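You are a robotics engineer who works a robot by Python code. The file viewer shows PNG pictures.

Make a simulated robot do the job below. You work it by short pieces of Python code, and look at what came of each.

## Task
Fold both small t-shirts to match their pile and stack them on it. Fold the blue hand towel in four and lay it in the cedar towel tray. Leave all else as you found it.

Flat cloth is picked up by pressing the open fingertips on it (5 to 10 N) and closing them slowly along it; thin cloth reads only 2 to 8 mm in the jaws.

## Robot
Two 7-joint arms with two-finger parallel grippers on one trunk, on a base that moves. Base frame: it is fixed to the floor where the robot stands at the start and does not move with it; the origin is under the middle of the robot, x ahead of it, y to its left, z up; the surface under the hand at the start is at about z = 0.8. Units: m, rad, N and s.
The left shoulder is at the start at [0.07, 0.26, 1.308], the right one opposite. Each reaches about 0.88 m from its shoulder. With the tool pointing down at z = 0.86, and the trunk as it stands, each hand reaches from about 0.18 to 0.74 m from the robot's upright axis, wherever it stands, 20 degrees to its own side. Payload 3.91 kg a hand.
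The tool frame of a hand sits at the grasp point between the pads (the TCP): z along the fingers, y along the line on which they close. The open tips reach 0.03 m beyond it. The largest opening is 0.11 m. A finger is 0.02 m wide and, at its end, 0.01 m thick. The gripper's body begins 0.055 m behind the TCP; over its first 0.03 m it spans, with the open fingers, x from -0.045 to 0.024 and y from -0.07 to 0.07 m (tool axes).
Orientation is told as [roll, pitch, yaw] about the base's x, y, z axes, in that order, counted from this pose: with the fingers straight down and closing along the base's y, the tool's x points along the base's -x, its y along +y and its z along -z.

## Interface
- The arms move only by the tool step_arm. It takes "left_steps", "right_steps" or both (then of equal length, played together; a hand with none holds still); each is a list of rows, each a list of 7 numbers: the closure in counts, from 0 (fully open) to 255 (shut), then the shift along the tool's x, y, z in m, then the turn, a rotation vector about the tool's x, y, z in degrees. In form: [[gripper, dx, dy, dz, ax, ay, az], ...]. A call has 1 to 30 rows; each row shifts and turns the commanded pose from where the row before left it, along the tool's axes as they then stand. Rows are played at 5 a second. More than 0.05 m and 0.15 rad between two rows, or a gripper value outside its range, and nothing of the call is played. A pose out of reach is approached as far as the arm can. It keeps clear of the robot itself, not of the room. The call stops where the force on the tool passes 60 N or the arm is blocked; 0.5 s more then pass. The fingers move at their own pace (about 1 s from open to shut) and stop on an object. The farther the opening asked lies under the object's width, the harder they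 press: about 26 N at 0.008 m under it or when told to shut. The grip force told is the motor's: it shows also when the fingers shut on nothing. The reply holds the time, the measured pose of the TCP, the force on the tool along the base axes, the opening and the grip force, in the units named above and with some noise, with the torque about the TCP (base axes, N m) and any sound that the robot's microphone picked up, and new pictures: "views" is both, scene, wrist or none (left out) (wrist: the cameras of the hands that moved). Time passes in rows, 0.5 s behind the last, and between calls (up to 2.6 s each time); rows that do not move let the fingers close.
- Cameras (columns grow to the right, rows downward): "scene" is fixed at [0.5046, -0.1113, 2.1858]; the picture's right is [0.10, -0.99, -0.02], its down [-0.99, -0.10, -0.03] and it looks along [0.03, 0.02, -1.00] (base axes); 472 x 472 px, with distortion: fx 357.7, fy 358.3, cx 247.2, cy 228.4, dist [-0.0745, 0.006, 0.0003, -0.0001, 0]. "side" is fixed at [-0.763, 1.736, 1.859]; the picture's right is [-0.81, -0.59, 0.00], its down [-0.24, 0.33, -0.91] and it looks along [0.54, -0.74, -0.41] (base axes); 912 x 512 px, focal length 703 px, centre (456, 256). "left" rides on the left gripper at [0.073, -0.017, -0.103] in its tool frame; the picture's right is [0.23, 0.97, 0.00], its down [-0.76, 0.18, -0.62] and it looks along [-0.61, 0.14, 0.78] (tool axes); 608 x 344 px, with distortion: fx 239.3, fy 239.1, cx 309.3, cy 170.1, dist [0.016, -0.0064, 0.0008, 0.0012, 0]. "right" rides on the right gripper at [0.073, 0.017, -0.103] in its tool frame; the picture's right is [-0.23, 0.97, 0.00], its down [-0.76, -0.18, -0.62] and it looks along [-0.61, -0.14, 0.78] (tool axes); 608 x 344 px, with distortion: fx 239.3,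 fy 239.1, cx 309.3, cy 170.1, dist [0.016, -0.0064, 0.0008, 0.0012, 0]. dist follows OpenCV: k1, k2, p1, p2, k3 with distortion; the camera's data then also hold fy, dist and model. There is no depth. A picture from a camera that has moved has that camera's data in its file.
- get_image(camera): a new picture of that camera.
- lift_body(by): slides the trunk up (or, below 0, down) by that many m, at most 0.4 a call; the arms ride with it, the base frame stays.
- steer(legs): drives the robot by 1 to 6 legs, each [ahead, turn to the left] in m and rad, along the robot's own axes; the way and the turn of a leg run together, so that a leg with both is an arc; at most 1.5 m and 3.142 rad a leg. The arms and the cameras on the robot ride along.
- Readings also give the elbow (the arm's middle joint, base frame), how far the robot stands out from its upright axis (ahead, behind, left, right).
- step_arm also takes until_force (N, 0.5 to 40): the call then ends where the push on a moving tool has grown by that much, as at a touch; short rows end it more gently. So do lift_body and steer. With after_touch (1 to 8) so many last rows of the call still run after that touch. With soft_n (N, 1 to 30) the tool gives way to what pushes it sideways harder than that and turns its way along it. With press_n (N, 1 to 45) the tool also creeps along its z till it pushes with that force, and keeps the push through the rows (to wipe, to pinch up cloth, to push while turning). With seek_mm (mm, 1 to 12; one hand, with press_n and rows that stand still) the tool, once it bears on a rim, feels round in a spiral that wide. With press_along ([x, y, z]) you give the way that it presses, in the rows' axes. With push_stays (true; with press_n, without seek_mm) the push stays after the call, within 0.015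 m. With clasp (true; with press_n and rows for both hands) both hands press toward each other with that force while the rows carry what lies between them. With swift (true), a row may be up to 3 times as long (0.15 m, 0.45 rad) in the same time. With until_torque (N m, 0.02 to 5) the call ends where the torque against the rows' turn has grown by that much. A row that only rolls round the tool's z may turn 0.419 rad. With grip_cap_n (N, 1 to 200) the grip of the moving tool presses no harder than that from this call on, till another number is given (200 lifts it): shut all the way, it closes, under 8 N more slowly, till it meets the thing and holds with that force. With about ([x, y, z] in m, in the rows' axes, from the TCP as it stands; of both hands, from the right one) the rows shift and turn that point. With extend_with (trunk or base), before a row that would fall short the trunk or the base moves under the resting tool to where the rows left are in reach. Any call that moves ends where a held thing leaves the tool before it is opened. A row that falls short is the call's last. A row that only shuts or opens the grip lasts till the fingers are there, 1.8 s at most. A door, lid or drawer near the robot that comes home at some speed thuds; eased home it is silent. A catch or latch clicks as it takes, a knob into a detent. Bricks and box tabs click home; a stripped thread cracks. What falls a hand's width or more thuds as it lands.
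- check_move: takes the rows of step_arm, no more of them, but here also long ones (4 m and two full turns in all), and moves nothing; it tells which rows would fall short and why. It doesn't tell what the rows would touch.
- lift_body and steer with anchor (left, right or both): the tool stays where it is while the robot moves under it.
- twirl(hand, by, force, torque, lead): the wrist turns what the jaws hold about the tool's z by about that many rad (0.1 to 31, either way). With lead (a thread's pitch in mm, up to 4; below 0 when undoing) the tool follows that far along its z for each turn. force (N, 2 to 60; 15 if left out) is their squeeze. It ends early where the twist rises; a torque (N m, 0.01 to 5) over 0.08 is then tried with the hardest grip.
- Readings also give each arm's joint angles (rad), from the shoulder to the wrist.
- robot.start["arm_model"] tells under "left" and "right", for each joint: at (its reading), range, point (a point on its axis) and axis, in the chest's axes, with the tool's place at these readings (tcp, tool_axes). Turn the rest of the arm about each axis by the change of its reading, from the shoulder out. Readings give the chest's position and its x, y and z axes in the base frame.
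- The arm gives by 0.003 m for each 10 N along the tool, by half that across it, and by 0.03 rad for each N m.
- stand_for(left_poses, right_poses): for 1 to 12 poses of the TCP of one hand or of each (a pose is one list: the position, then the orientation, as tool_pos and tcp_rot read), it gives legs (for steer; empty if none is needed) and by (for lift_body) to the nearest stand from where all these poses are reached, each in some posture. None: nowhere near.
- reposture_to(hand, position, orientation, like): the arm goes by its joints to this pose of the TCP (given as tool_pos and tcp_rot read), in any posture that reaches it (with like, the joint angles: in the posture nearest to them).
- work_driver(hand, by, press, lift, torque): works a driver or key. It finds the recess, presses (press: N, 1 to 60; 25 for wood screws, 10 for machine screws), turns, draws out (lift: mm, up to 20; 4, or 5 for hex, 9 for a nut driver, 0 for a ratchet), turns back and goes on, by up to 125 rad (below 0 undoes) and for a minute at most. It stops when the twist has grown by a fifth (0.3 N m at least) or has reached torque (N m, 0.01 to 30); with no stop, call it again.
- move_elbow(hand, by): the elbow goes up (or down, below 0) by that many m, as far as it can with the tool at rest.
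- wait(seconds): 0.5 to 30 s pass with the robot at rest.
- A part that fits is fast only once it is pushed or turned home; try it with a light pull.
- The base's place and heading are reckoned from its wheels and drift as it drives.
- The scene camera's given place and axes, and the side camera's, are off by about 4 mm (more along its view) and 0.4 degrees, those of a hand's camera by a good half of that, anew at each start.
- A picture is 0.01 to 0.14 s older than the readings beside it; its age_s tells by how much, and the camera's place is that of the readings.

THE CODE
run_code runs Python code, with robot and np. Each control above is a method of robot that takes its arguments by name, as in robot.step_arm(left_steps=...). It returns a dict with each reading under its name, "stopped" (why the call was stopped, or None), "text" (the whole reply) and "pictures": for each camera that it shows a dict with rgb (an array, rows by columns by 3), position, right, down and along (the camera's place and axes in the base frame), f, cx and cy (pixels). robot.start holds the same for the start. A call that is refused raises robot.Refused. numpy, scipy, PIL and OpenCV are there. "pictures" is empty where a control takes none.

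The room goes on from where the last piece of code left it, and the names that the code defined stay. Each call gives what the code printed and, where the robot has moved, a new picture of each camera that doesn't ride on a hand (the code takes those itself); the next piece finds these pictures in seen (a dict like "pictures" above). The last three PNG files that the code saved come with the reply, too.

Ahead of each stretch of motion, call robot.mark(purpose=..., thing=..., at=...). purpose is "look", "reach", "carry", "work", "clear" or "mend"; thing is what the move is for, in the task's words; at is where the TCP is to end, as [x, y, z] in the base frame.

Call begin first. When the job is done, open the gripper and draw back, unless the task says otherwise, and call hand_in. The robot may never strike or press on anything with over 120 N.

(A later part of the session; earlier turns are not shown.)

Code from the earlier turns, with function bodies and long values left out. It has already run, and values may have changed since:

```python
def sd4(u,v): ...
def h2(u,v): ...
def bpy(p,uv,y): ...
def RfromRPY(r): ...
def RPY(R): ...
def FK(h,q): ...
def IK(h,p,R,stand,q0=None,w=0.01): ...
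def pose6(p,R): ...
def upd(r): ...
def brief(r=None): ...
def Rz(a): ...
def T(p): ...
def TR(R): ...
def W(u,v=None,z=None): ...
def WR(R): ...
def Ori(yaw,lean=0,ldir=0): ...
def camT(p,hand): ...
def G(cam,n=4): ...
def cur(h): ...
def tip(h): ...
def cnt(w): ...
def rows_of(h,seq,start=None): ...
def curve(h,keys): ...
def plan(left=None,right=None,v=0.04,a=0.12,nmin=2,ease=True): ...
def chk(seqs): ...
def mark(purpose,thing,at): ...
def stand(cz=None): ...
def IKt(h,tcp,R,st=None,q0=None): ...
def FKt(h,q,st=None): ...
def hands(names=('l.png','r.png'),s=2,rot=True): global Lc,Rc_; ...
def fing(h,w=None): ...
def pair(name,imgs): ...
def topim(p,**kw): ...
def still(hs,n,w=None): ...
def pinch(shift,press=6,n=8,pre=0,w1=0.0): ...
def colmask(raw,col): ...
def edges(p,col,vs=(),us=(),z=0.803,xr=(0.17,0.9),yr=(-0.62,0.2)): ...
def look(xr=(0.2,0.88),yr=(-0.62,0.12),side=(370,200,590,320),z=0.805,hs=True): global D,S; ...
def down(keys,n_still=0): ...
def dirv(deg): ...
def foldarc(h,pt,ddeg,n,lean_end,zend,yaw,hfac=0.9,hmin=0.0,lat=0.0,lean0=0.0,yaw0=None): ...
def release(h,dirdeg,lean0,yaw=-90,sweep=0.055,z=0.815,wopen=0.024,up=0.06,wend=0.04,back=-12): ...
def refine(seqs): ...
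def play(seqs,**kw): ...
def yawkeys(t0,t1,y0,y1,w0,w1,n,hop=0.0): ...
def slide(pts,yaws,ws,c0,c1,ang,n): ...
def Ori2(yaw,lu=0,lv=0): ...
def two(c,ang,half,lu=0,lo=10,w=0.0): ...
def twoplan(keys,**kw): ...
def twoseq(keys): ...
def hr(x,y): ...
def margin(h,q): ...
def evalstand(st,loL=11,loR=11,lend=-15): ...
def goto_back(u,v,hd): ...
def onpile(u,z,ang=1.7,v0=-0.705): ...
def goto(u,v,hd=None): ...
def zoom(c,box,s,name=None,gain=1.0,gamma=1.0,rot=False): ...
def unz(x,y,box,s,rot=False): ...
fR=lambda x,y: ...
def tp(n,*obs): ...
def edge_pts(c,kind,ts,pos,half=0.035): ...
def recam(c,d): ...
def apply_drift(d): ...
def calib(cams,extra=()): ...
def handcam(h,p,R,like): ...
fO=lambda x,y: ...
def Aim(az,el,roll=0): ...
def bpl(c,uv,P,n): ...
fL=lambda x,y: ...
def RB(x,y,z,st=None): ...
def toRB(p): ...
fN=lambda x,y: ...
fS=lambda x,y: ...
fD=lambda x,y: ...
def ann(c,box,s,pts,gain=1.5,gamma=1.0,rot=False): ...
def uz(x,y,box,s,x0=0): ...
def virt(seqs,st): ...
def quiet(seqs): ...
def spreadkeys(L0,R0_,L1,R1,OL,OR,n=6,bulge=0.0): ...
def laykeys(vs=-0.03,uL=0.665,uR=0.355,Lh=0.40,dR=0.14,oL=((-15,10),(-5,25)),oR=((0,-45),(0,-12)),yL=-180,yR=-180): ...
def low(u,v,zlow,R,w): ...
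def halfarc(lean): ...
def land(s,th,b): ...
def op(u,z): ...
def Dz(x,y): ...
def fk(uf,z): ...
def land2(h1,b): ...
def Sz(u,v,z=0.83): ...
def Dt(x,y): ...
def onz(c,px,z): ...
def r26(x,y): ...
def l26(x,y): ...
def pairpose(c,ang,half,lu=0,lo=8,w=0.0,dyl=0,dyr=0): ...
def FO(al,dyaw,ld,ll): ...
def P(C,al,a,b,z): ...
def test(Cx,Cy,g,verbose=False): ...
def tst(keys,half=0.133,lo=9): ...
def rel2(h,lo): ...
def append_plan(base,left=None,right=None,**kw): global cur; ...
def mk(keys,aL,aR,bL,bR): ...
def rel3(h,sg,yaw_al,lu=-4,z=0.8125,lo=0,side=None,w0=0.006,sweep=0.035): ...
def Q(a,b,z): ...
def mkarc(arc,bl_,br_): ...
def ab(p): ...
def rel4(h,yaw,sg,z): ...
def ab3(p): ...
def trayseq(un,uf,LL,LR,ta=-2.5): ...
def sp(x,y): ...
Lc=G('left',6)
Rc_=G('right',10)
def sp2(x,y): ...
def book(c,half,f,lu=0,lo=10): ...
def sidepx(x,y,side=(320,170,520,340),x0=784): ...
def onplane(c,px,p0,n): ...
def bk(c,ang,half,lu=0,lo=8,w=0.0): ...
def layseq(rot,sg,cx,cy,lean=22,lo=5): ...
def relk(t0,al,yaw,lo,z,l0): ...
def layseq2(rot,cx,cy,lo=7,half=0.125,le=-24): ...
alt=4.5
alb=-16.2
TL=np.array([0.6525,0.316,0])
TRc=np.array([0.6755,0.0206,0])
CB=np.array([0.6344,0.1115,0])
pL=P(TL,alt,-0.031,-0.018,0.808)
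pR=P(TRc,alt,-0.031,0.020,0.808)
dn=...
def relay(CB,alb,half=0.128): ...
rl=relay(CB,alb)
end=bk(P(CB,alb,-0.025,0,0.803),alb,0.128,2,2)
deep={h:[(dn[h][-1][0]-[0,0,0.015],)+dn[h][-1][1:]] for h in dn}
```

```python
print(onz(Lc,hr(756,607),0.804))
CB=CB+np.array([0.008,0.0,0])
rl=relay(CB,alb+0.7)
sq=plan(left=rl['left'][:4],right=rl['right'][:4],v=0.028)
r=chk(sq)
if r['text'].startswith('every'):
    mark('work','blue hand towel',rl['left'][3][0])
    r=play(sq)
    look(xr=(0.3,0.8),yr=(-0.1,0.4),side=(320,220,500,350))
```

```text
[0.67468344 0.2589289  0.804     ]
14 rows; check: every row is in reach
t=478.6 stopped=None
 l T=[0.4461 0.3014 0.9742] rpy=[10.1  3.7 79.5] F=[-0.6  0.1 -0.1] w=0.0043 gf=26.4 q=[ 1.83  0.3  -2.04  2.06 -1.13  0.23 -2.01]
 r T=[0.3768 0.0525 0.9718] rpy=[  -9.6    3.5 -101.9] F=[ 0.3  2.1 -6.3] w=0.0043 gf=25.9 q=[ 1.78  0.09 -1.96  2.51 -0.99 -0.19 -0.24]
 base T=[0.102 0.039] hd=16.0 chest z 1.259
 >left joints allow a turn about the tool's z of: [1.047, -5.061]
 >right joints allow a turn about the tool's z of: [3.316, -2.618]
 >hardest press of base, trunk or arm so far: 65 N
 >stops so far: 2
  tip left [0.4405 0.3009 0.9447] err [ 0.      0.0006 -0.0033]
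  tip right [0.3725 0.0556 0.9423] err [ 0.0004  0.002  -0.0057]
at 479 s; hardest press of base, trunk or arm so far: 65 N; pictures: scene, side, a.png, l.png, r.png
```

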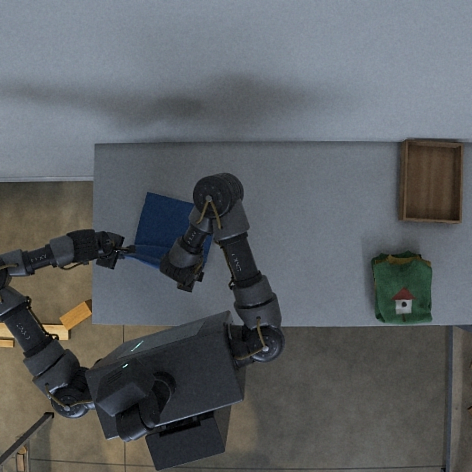

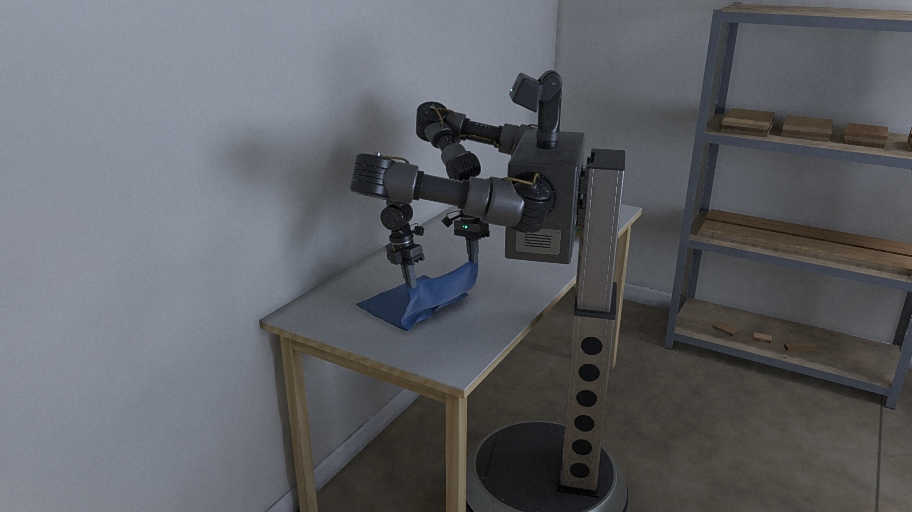

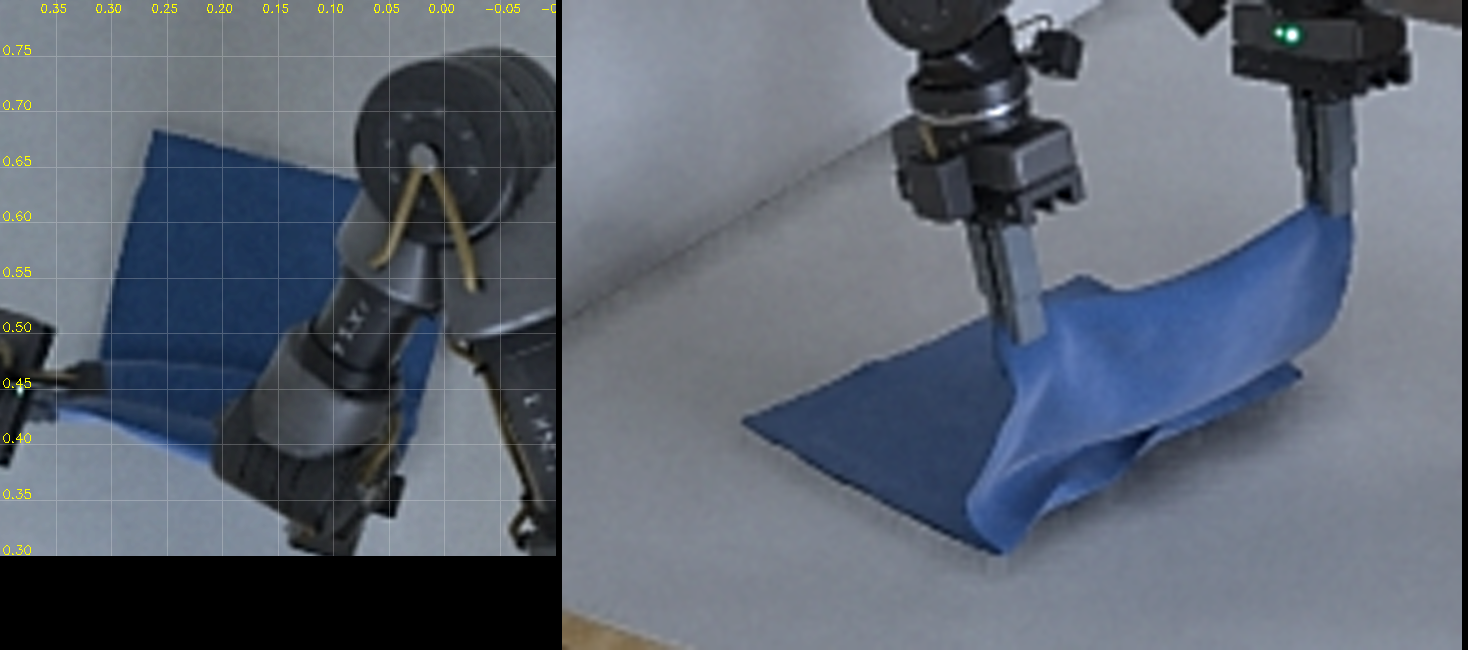

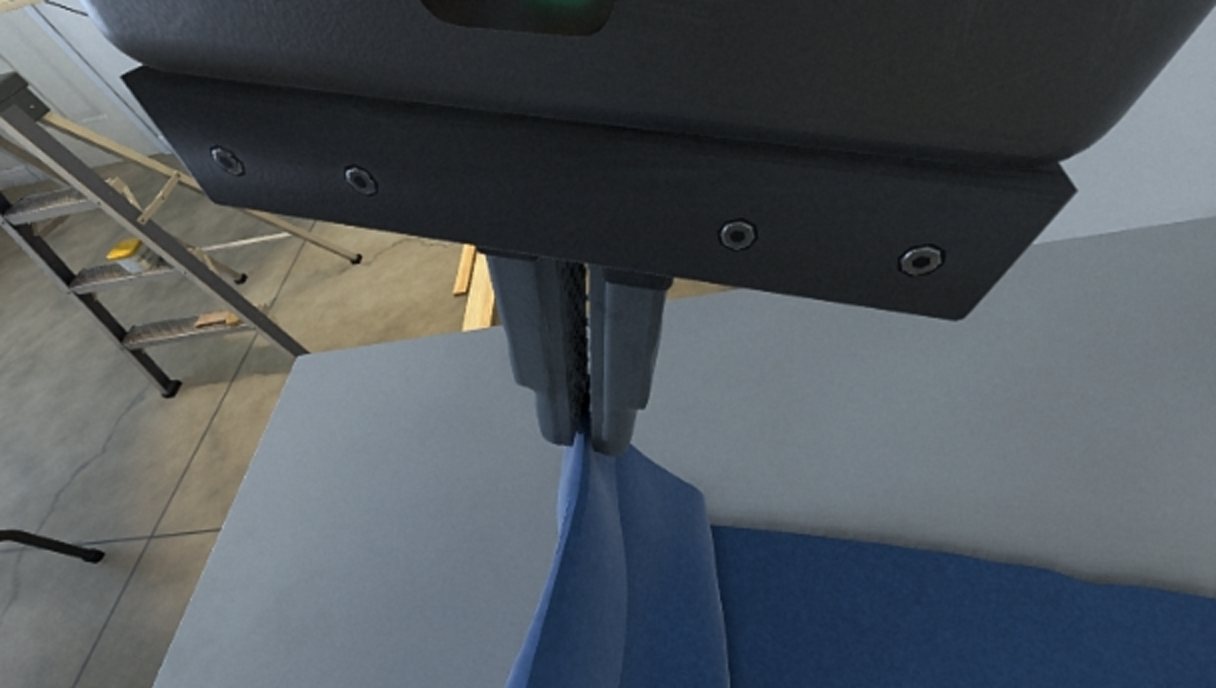

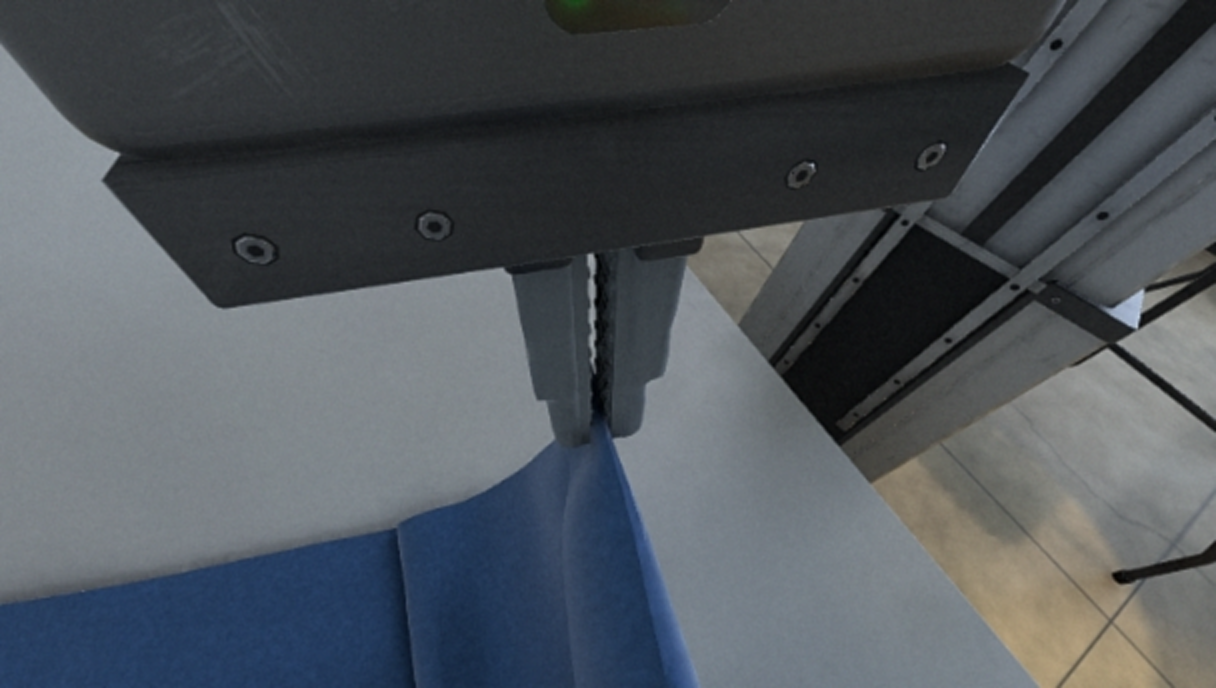

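```python
D=G('side',8)
zoom(D,(345,250,490,340),9,'d.png',gain=1.7)
def dz(x,y,box=(345,250),s=9): return np.array([box[0]+(x+0.5)/s-0.5,box[1]+(y+0.5)/s-0.5])
sp=lambda x,y: sidepx(x,y,(320,220,500,350),562)
for nm,q,z in (('BL',(742,420),0.803),('BR',(1083,276),0.803),('foldL',(1003,552),0.805),('foldR',(1300,376),0.805)):
    p=onz(D,sp(*q),z); print(nm,p.round(4),((p-CB)@dirv(alb)).round(3),((p-CB)@dirv(alb+90)).round(3))
for nm,c,q,z in (('Lside',Lc,(712,524),0.804),('Lside',Lc,(1200,598),0.804),('Rside',Rc_,(396,528),0.804),('Rside',Rc_,(10,603),0.804)):
    p=onz(c,hr(*q),z); print(nm,p.round(4),((p-CB)@dirv(alb)).round(3),((p-CB)@dirv(alb+90)).round(3))
```

```text
BL [0.686  0.2558 0.803 ] 0.002 0.151
BR [ 0.6124 -0.0311  0.803 ] 0.011 -0.145
foldL [0.4481 0.3129 0.805 ] -0.243 0.139
foldR [0.4074 0.0273 0.805 ] -0.202 -0.146
Lside [0.478  0.3092 0.804 ] -0.213 0.144
Lside [0.6761 0.2593 0.804 ] -0.009 0.151
Rside [0.4414 0.013  0.804 ] -0.166 -0.151
Rside [ 0.5897 -0.0247  0.804 ] -0.013 -0.145
at 479 s; hardest press of base, trunk or arm so far: 65 N; pictures: d.png
```

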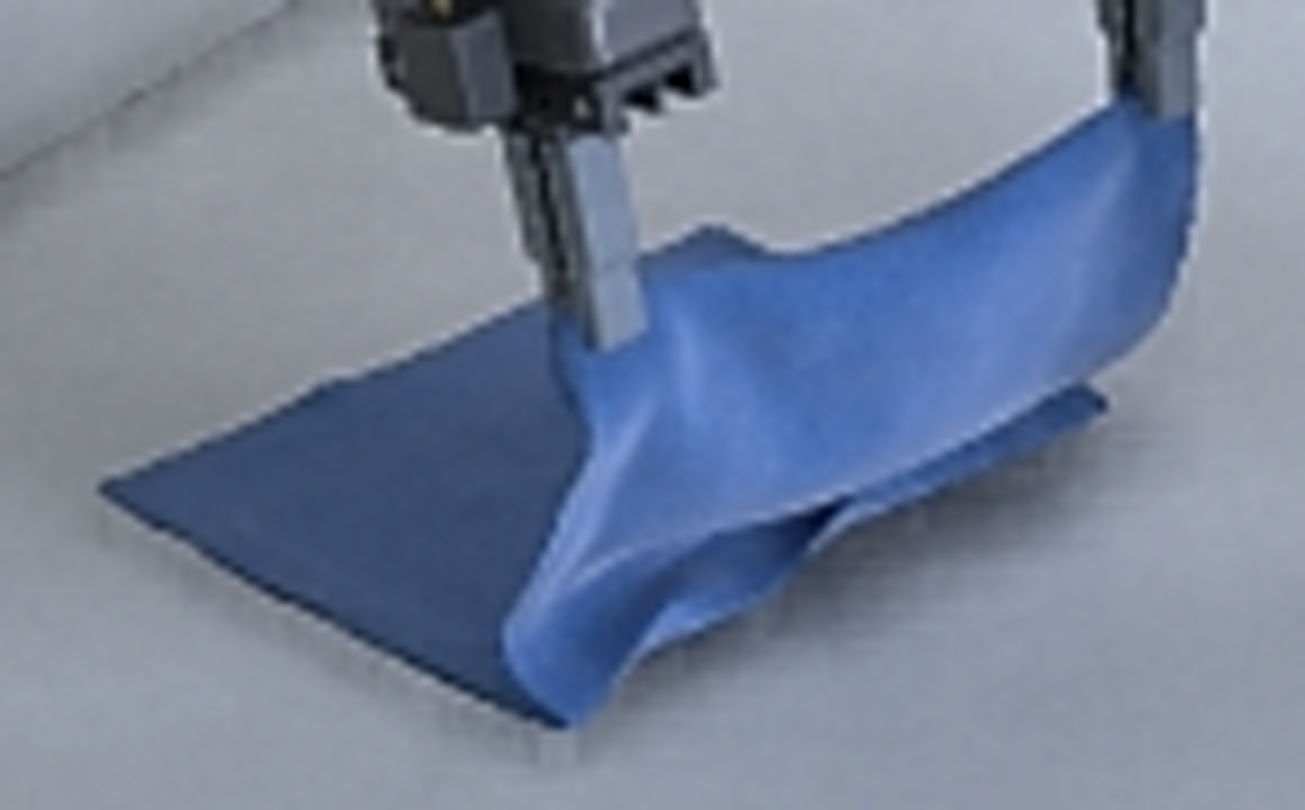

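```python
CB=np.array([0.647,0.1135,0]); alb=-15.0
def ks2(lst,half=0.128,dzR=0):
    ks=[]
    for a_,z,lu,dz_ in lst:
        k=bk(P(CB,alb,a_,0,z),alb,half,lu,4); k[1][0][2]+=dz_; ks.append(k)
    return {'left':[k[0] for k in ks],'right':[k[1] for k in ks]}
for am_,lu in((-0.28,14),(-0.30,18),(-0.32,22)):
    up=ks2([(0.5*(am_-0.25),0.985,12,0.008),(am_,1.0,lu,0.012)]); dn2=ks2([(am_-0.01,0.96,lu,0.0),(am_,0.935,lu,0),(-0.22,0.95,10,0)])
    print(am_,quiet({h:up[h]+dn2[h] for h in up})[:250])
```

```text
-0.28 right hand would fall short: row 1, 2, 3 (row 1: joint 3, 4 at its end (1 is at the shoulder); short by 0.027 m and 0.017 rad; another posture of the arm reaches the last pose; with extend_with the robot looks for a place from which the rows are in r
-0.3 right hand would fall short: row 1, 2, 3 (row 1: joint 3, 4 at its end (1 is at the shoulder); short by 0.035 m and 0.017 rad; another posture of the arm reaches the last pose; with extend_with the robot looks for a place from which the rows are in r
-0.32 right hand would fall short: row 1, 2, 3 (row 1: joint 3, 4 at its end (1 is at the shoulder); short by 0.041 m and 0.017 rad; another posture of the arm reaches the last pose; with extend_with the robot looks for a place from which the rows are in r
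at 479 s; hardest press of base, trunk or arm so far: 65 N; pictures: scene, side
```

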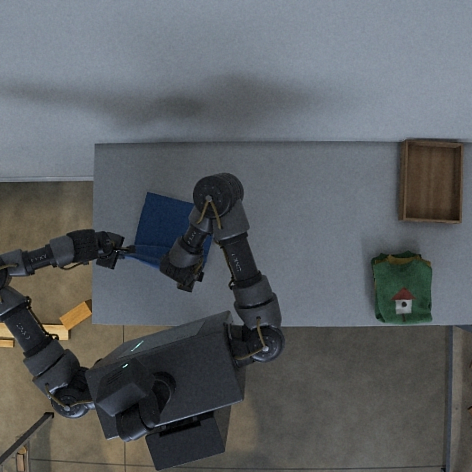

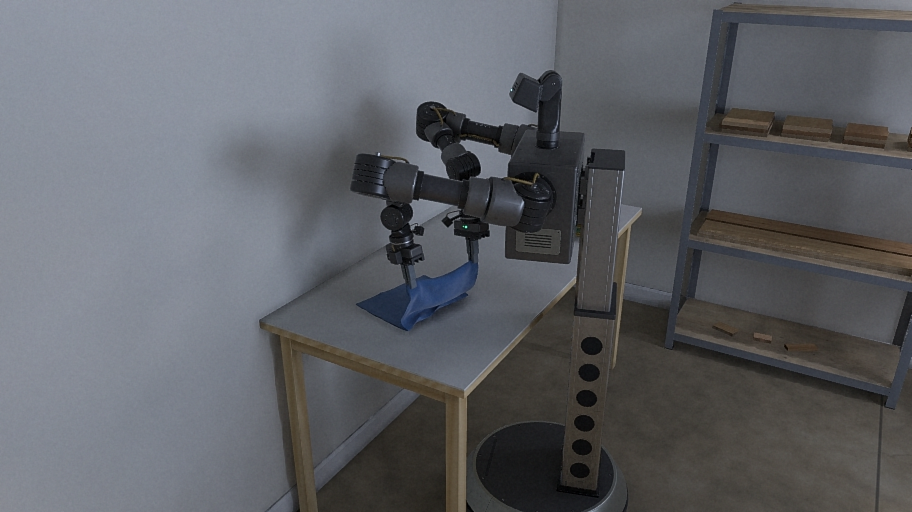

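```python
def ks3(lst,loR=4,half=0.128):
    L=[];R=[]
    for a_,z,lu,dz_ in lst:
        c=P(CB,alb,a_,0,z); l=dirv(alb+90)
        L.append((c+l*half,FO(alb,-270,lu*0.5,4),0.0)); R.append((c-l*half+[0,0,dz_],FO(alb,-90,lu,-loR),0.0))
    return {'left':L,'right':R}
for am_ in (-0.26,-0.29):
  for lu in (18,28):
    for loR in (-8,4,14):
        up=ks3([(0.5*(am_-0.25),0.985,0.5*(10+lu),0.008),(am_,1.005,lu,0.012),(am_-0.01,0.96,lu,0.0),(am_,0.935,lu,0),(-0.22,0.95,12,0)],loR)
        print(am_,lu,loR,quiet(up)[:150])
```

```text
-0.26 18 -8 every row is in reach
-0.26 18 4 right hand would fall short: row 1 (row 1: joint 3, 4 at its end (1 is at the shoulder); short by 0.018 m and 0.035 rad; another posture of the arm re
-0.26 18 14 right hand would fall short: row 1, 2, 3, 4, 5 (row 1: joint 4 at its end (1 is at the shoulder); short by 0.047 m and 0.192 rad; the last pose is in 
-0.26 28 -8 every row is in reach
-0.26 28 4 every row is in reach
-0.26 28 14 right hand would fall short: row 1, 2, 3, 5 (row 1: joint 4 at its end (1 is at the shoulder); short by 0.046 m and 0.227 rad; the last pose is in rea
-0.29 18 -8 every row is in reach
-0.29 18 4 right hand would fall short: row 1, 2, 3 (row 1: joint 3, 4 at its end (1 is at the shoulder); short by 0.027 m and 0.035 rad; another posture of the 
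-0.29 18 14 right hand would fall short: row 1, 2, 3, 4, 5 (row 1: joint 4 at its end (1 is at the shoulder); short by 0.05 m and 0.192 rad; the last pose is in r
-0.29 28 -8 every row is in reach
-0.29 28 4 every row is in reach
-0.29 28 14 right hand would fall short: row 1, 2, 3, 5 (row 1: joint 4 at its end (1 is at the shoulder); short by 0.048 m and 0.227 rad; the last pose is in rea
at 479 s; hardest press of base, trunk or arm so far: 65 N; pictures: scene, side
```

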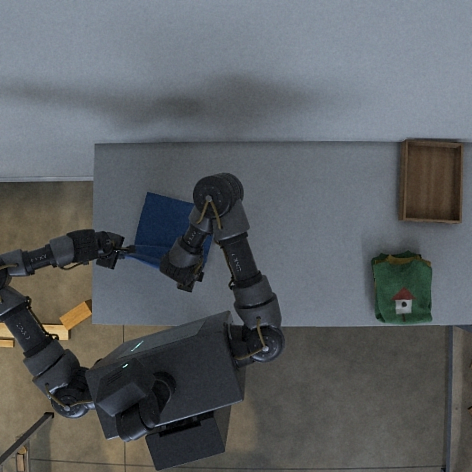

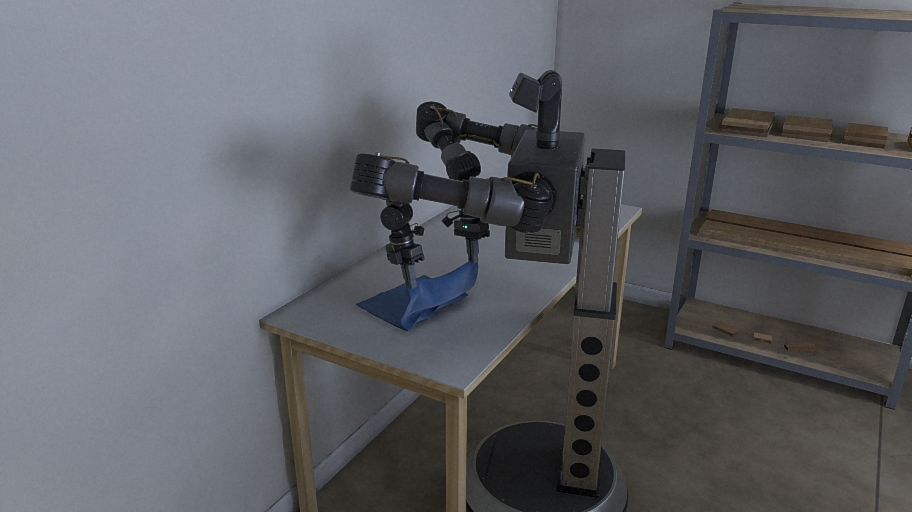

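```python
up=ks3([(-0.265,0.978,20,0.006),(-0.29,1.0,27,0.012)],0)
sq=plan(left=up['left'],right=up['right'],v=0.022,a=0.08)
r=chk(sq)
if r['text'].startswith('every'):
    mark('work','blue hand towel',up['left'][-1][0])
    r=play(sq)
    look(xr=(0.3,0.8),yr=(-0.1,0.4),side=(340,220,500,350))
```

```text
6 rows; check: every row is in reach
t=480.9 stopped=None
 l T=[0.4078 0.3126 1.0287] rpy=[13.5  4.2 79.7] F=[-0.3  0.1 -0.3] w=0.0043 gf=26.1 q=[ 1.95  0.37 -2.    2.21 -1.15  0.37 -1.92]
 r T=[0.3478 0.0608 1.0381] rpy=[ -26.7    0.2 -100.4] F=[ 0.2  2.4 -6.2] w=0.0041 gf=25.8 q=[ 1.82  0.26 -1.81  2.48 -0.84  0.18 -0.34]
 base T=[0.102 0.039] hd=16.0 chest z 1.259
 >left joints allow a turn about the tool's z of: [1.047, -4.887]
 >right joints allow a turn about the tool's z of: [3.316, -2.618]
 >hardest press of base, trunk or arm so far: 65 N
 >stops so far: 2
  tip left [0.4004 0.3123 0.9996] err [ 0.0004  0.0001 -0.0004]
  tip right [0.3348 0.0643 1.0113] err [ 0.001  -0.0006 -0.0007]
at 481 s; hardest press of base, trunk or arm so far: 65 N; pictures: scene, side, a.png, l.png, r.png
```

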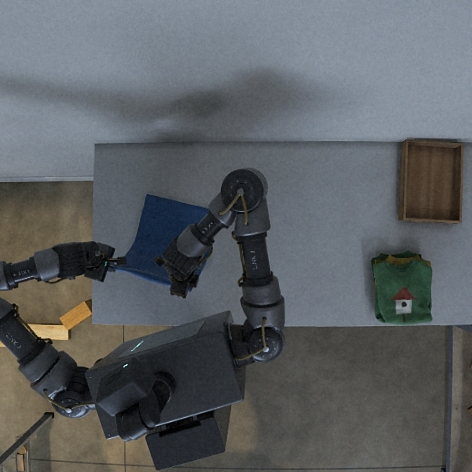

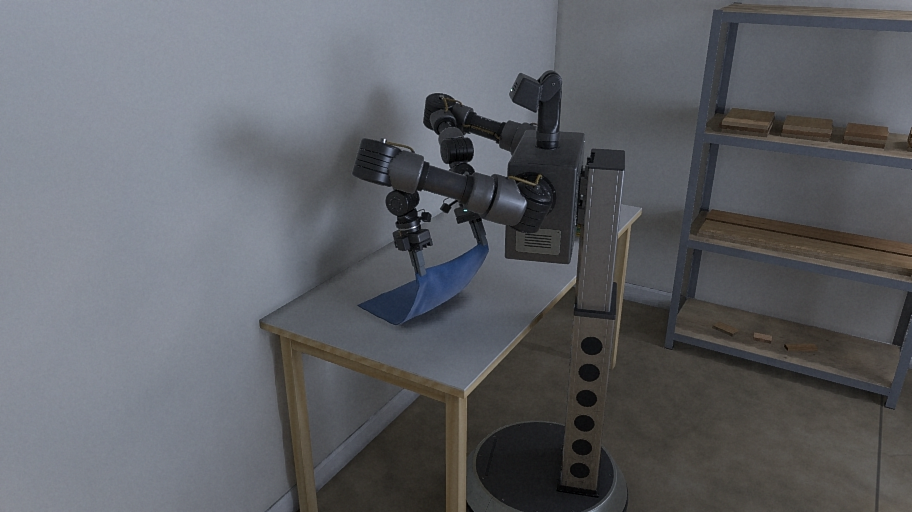

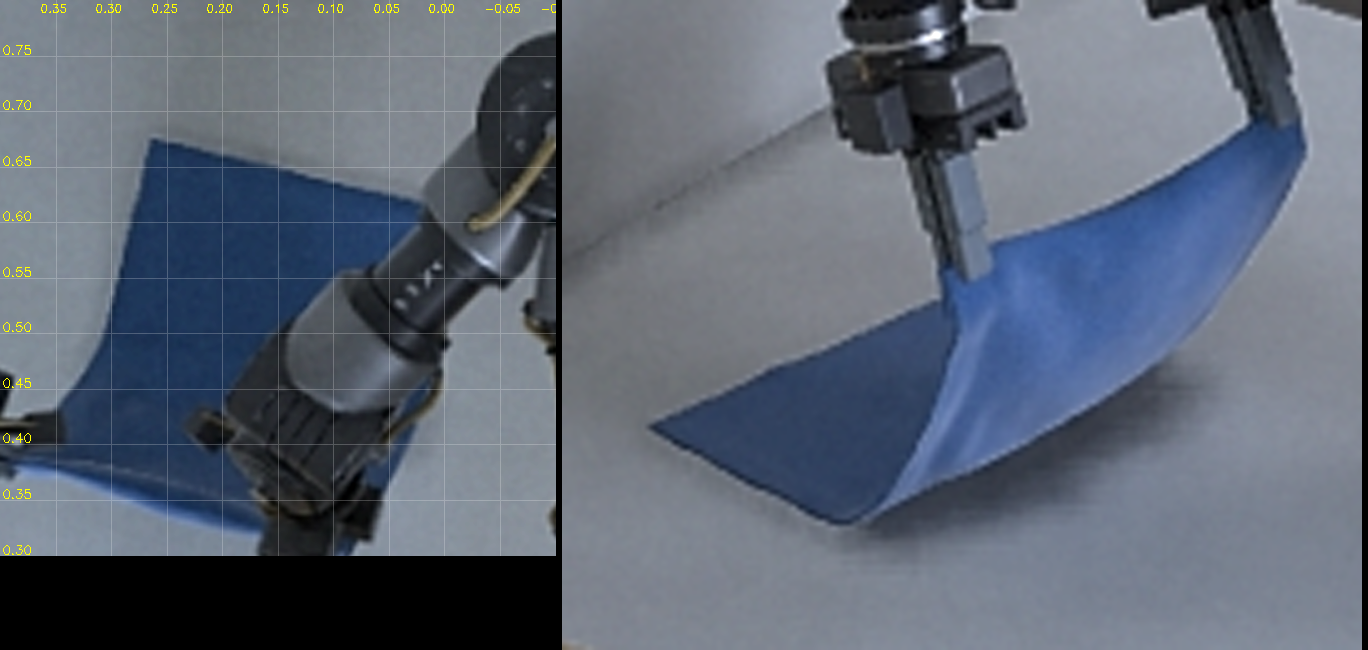

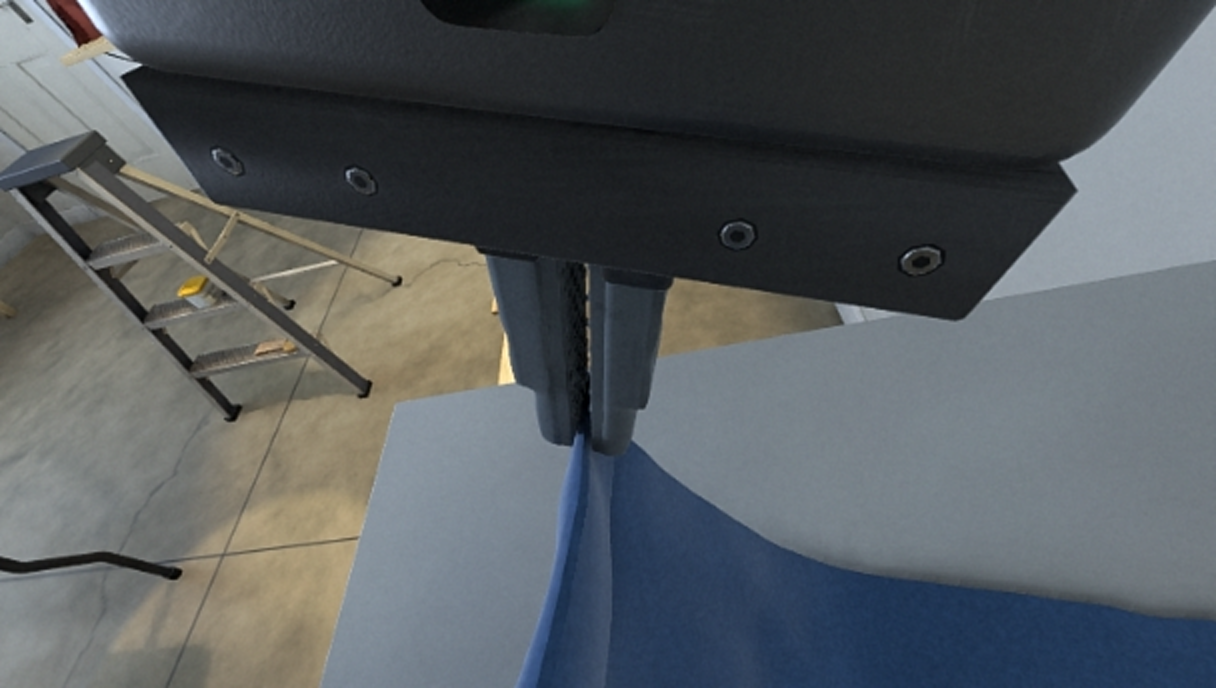

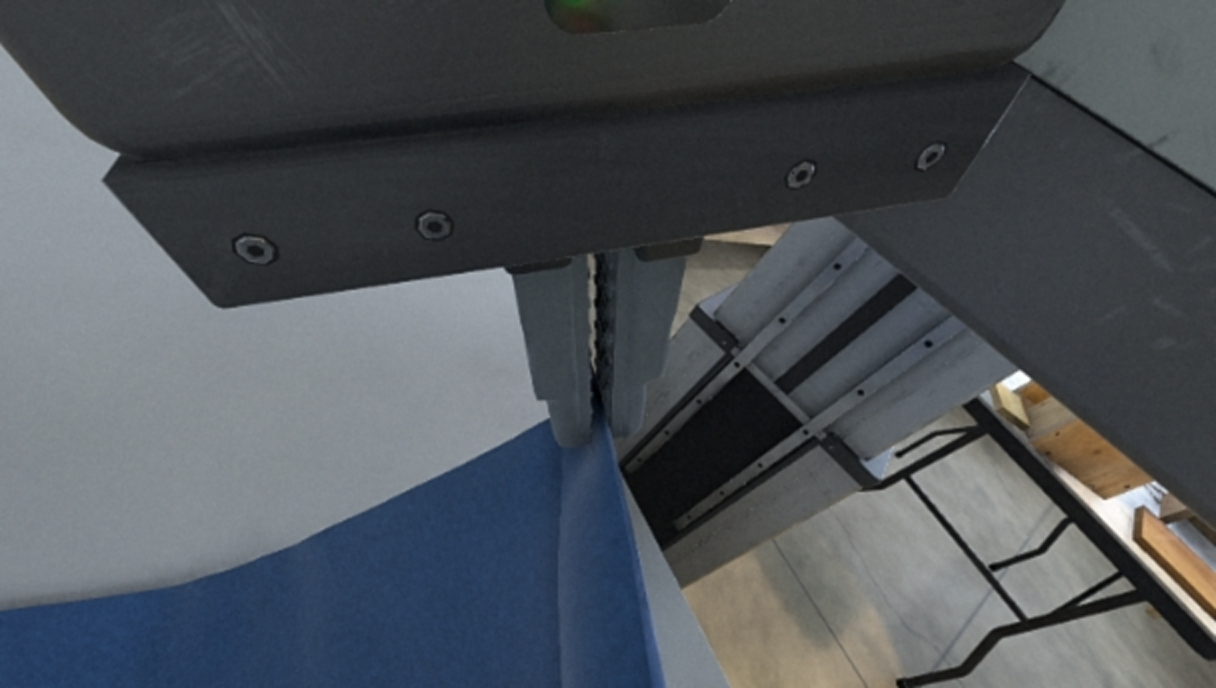

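```python
for nm,c,q in (('Lside',Lc,(900,578)),('Lside',Lc,(1200,619)),('Rside',Rc_,(150,590)),('Rside',Rc_,(10,609))):
    p=onz(c,hr(*q),0.804); print(nm,p.round(4))
print(onz(D,sidepx(650,427,(340,220,500,350),562),0.803))
CB=np.array([0.639,0.1175,0]); alb=-13.2
def ks3(lst,half=0.128):
    L=[];R=[]
    for a_,z,lu,loR in lst:
        c=P(CB,alb,a_,0,z); l=dirv(alb+90)
        L.append((c+l*half,FO(alb,-270,lu*0.5,4),0.0)); R.append((c-l*half,FO(alb,-90,lu,-loR),0.0))
    return {'left':L,'right':R}
fw=ks3([(-0.283,0.96,26,0),(-0.245,0.937,21,0),(-0.18,0.925,13,1),(-0.125,0.90,7,2),(-0.082,0.863,3,3),(-0.056,0.832,1,3)])
sq=plan(left=fw['left'],right=fw['right'],v=0.024,a=0.08)
r=chk(sq)
if r['text'].startswith('every'):
    mark('work','blue hand towel',fw['left'][-1][0])
    r=play(sq)
    look(xr=(0.3,0.8),yr=(-0.1,0.4),side=(340,220,500,350))
```

```text
Lside [0.5256 0.2972 0.804 ]
Lside [0.6486 0.2677 0.804 ]
Rside [0.4589 0.0038 0.804 ]
Rside [ 0.504  -0.0053  0.804 ]
[0.67578909 0.26071486 0.803     ]
15 rows; check: every row is in reach
t=484.7 stopped=None
 l T=[0.6139 0.2563 0.8618] rpy=[ 0.8  4.  81.2] F=[-0.7  0.2  0. ] w=0.0043 gf=25.6 q=[ 1.59  0.01 -2.16  1.28 -0.96  0.24 -2.35]
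 r T=[0.5541 0.0043 0.8605] rpy=[ -1.4   2.8 -99. ] F=[ 0.1  2.  -6. ] w=0.0041 gf=26.0 q=[ 1.61  0.4  -2.17  2.03 -0.97 -0.22 -1.06]
 base T=[0.102 0.039] hd=16.0 chest z 1.255
 >left joints allow a turn about the tool's z of: [0.873, -5.585]
 >right joints allow a turn about the tool's z of: [4.014, -1.92]
 >hardest press of base, trunk or arm so far: 65 N
 >stops so far: 2
  tip left [0.6131 0.2544 0.8319] err [-0.0006 -0.0005 -0.0001]
  tip right [0.5538 0.0059 0.8305] err [-0.0015  0.0002 -0.0015]
at 485 s; hardest press of base, trunk or arm so far: 65 N; pictures: scene, side, a.png, l.png, r.png
```

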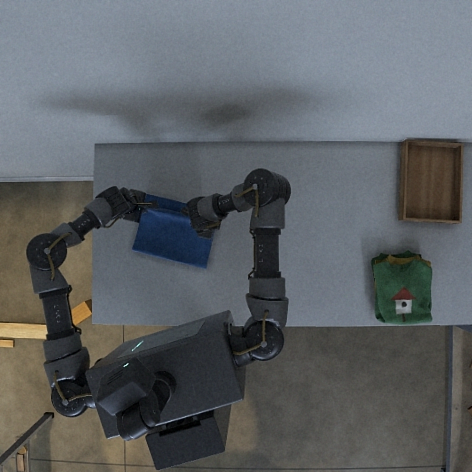

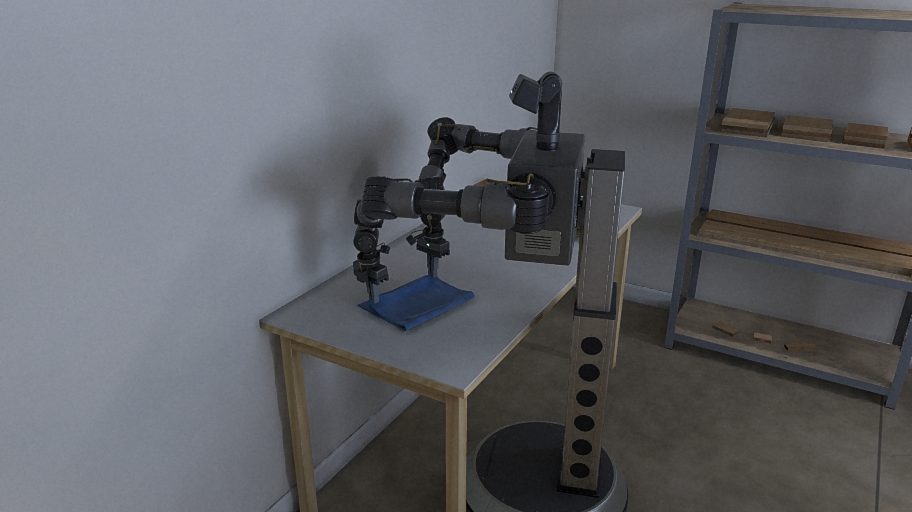

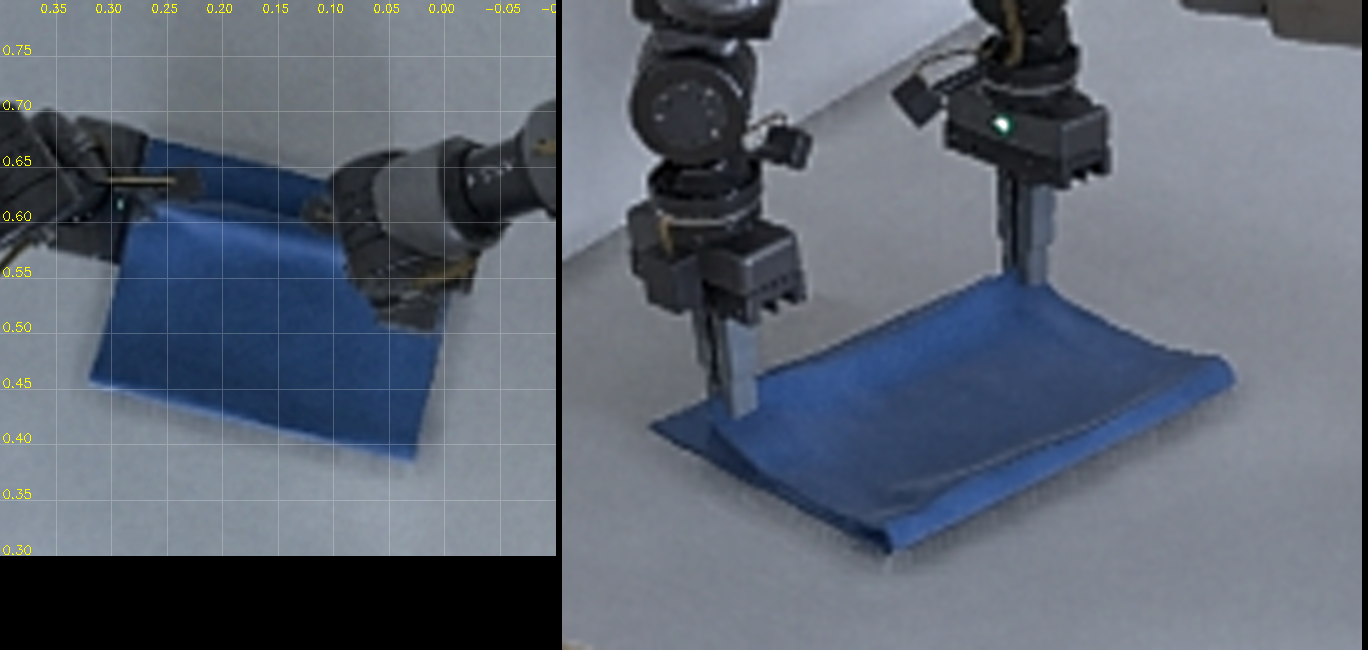

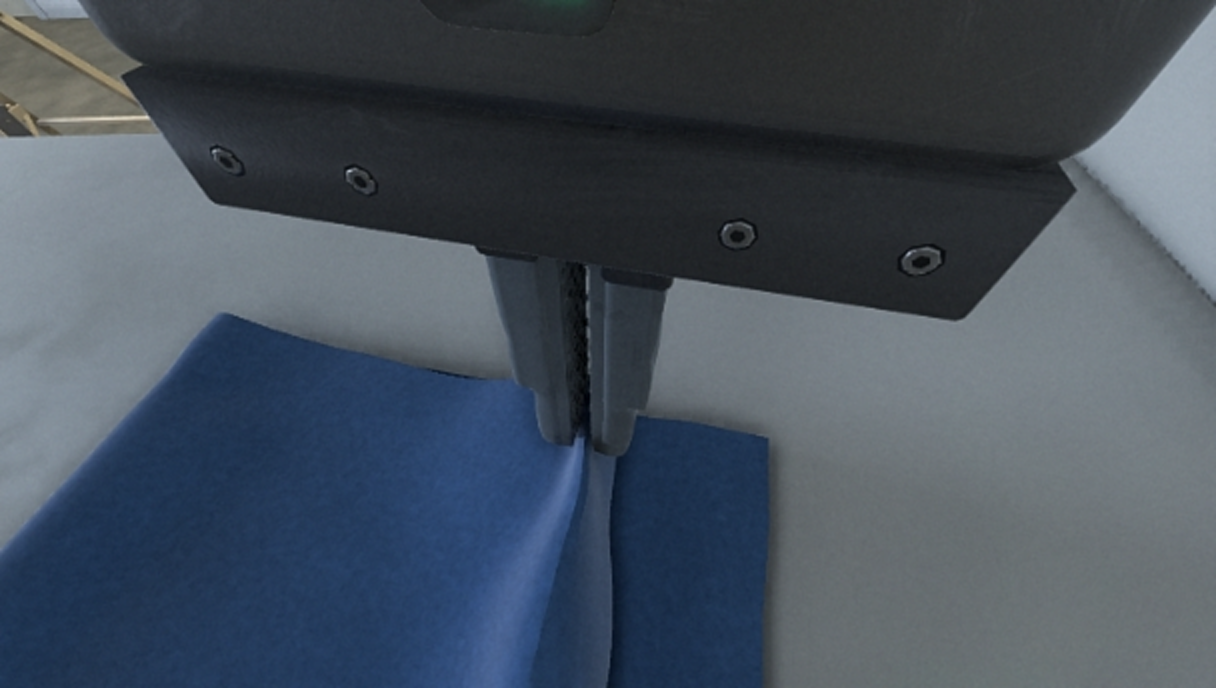

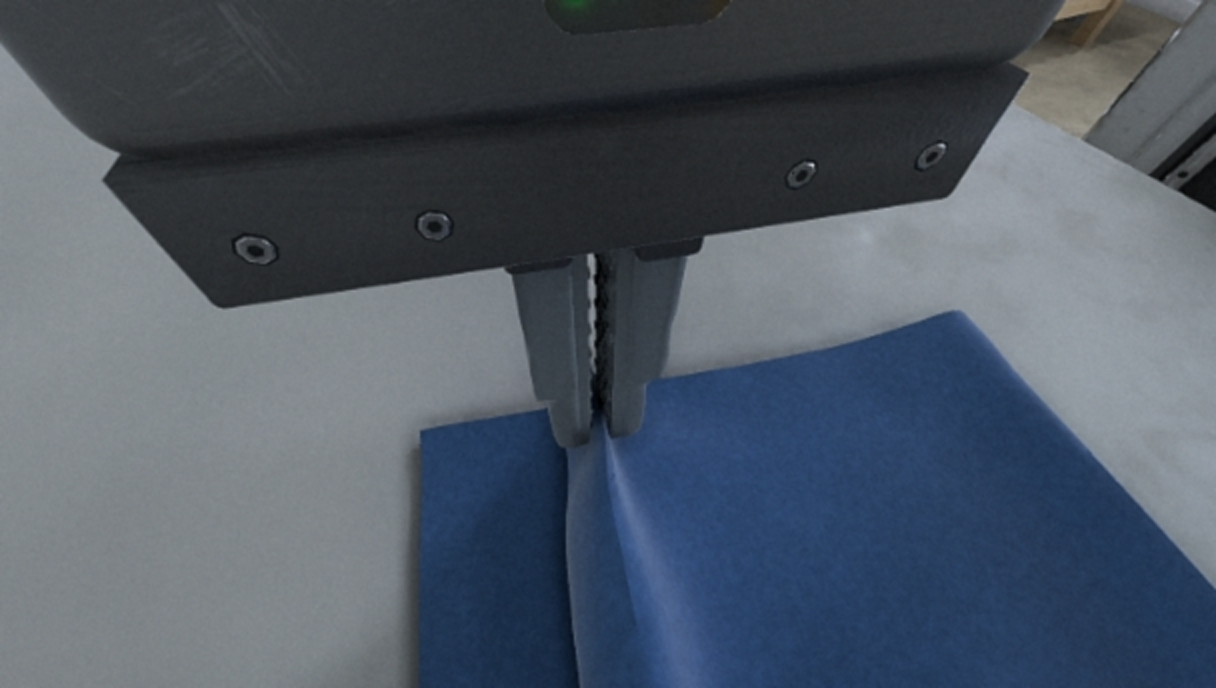

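```python
BL=onz(Lc,hr(768,437),0.804); BR=onz(Rc_,hr(420,431),0.804); print(BL,BR,np.linalg.norm(BL-BR))
CB=0.5*(BL+BR); CB[2]=0; e_=BL-BR; alb=np.degrees(np.arctan2(e_[1],e_[0]))-90; print(CB,alb)
for nm,c,q,z in (('foldL',Lc,(220,313),0.81),('foldR',Rc_,(960,311),0.81),('topL side',Lc,(420,368),0.808),('topR side',Rc_,(830,347),0.808)):
    p=onz(c,hr(*q),z); print(nm,((p-CB)@dirv(alb)).round(4),((p-CB)@dirv(alb+90)).round(4))
for h in ('left','right'): p=tip(h); print(h,((p-CB)@dirv(alb)).round(4),((p-CB)@dirv(alb+90)).round(4))
```

```text
[0.67494738 0.26210259 0.804     ] [ 0.60617873 -0.03079807  0.804     ] 0.3008652954521184
[0.64056306 0.11565226 0.        ] -13.212871991036323
foldL -0.2348 0.1563
foldR -0.2326 -0.1561
topL side -0.1378 0.1492
topR side -0.1671 -0.1514
left -0.0585 0.1288
right -0.0594 -0.1267
at 485 s; hardest press of base, trunk or arm so far: 65 N; pictures: none, as the robot has not moved
```

```python
fw=ks3([(-0.046,0.83,-1,2),(-0.041,0.822,-2,2),(-0.046,0.8115,0.5,2)])
fw['left']=[(t,FO(alb,-270,lu,2),w) for (t,R,w),lu in zip(fw['left'],(-1,-2,0.5))]
mark('work','blue hand towel',fw['left'][-1][0])
r=play(plan(left=fw['left'],right=fw['right'],v=0.012))
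hands()
```

```text
t=486.3 stopped=None
 l T=[0.6259 0.2518 0.8418] rpy=[ 0.   2.  81.1] F=[-0.6  0.   0.1] w=0.0043 gf=26.2 q=[ 1.55 -0.05 -2.2   1.19 -0.95  0.22 -2.37]
 r T=[5.664e-01 3.000e-04 8.419e-01] rpy=[ -0.6   2.2 -98.9] F=[ 0.2  2.5 -5.3] w=0.0041 gf=26.1 q=[ 1.57  0.4  -2.18  1.96 -0.96 -0.23 -1.12]
 base T=[0.102 0.039] hd=16.0 chest z 1.255
 >left joints allow a turn about the tool's z of: [0.873, -5.76]
 >right joints allow a turn about the tool's z of: [4.189, -1.92]
 >hardest press of base, trunk or arm so far: 65 N
 >stops so far: 2
  tip left [0.6257 0.2508 0.8118] err [ 0.0007 -0.      0.0003]
  tip right [0.5663 0.0015 0.8119] err [-0.0002 -0.0001  0.0004]
at 486 s; hardest press of base, trunk or arm so far: 65 N; pictures: scene, side, l.png, r.png
```

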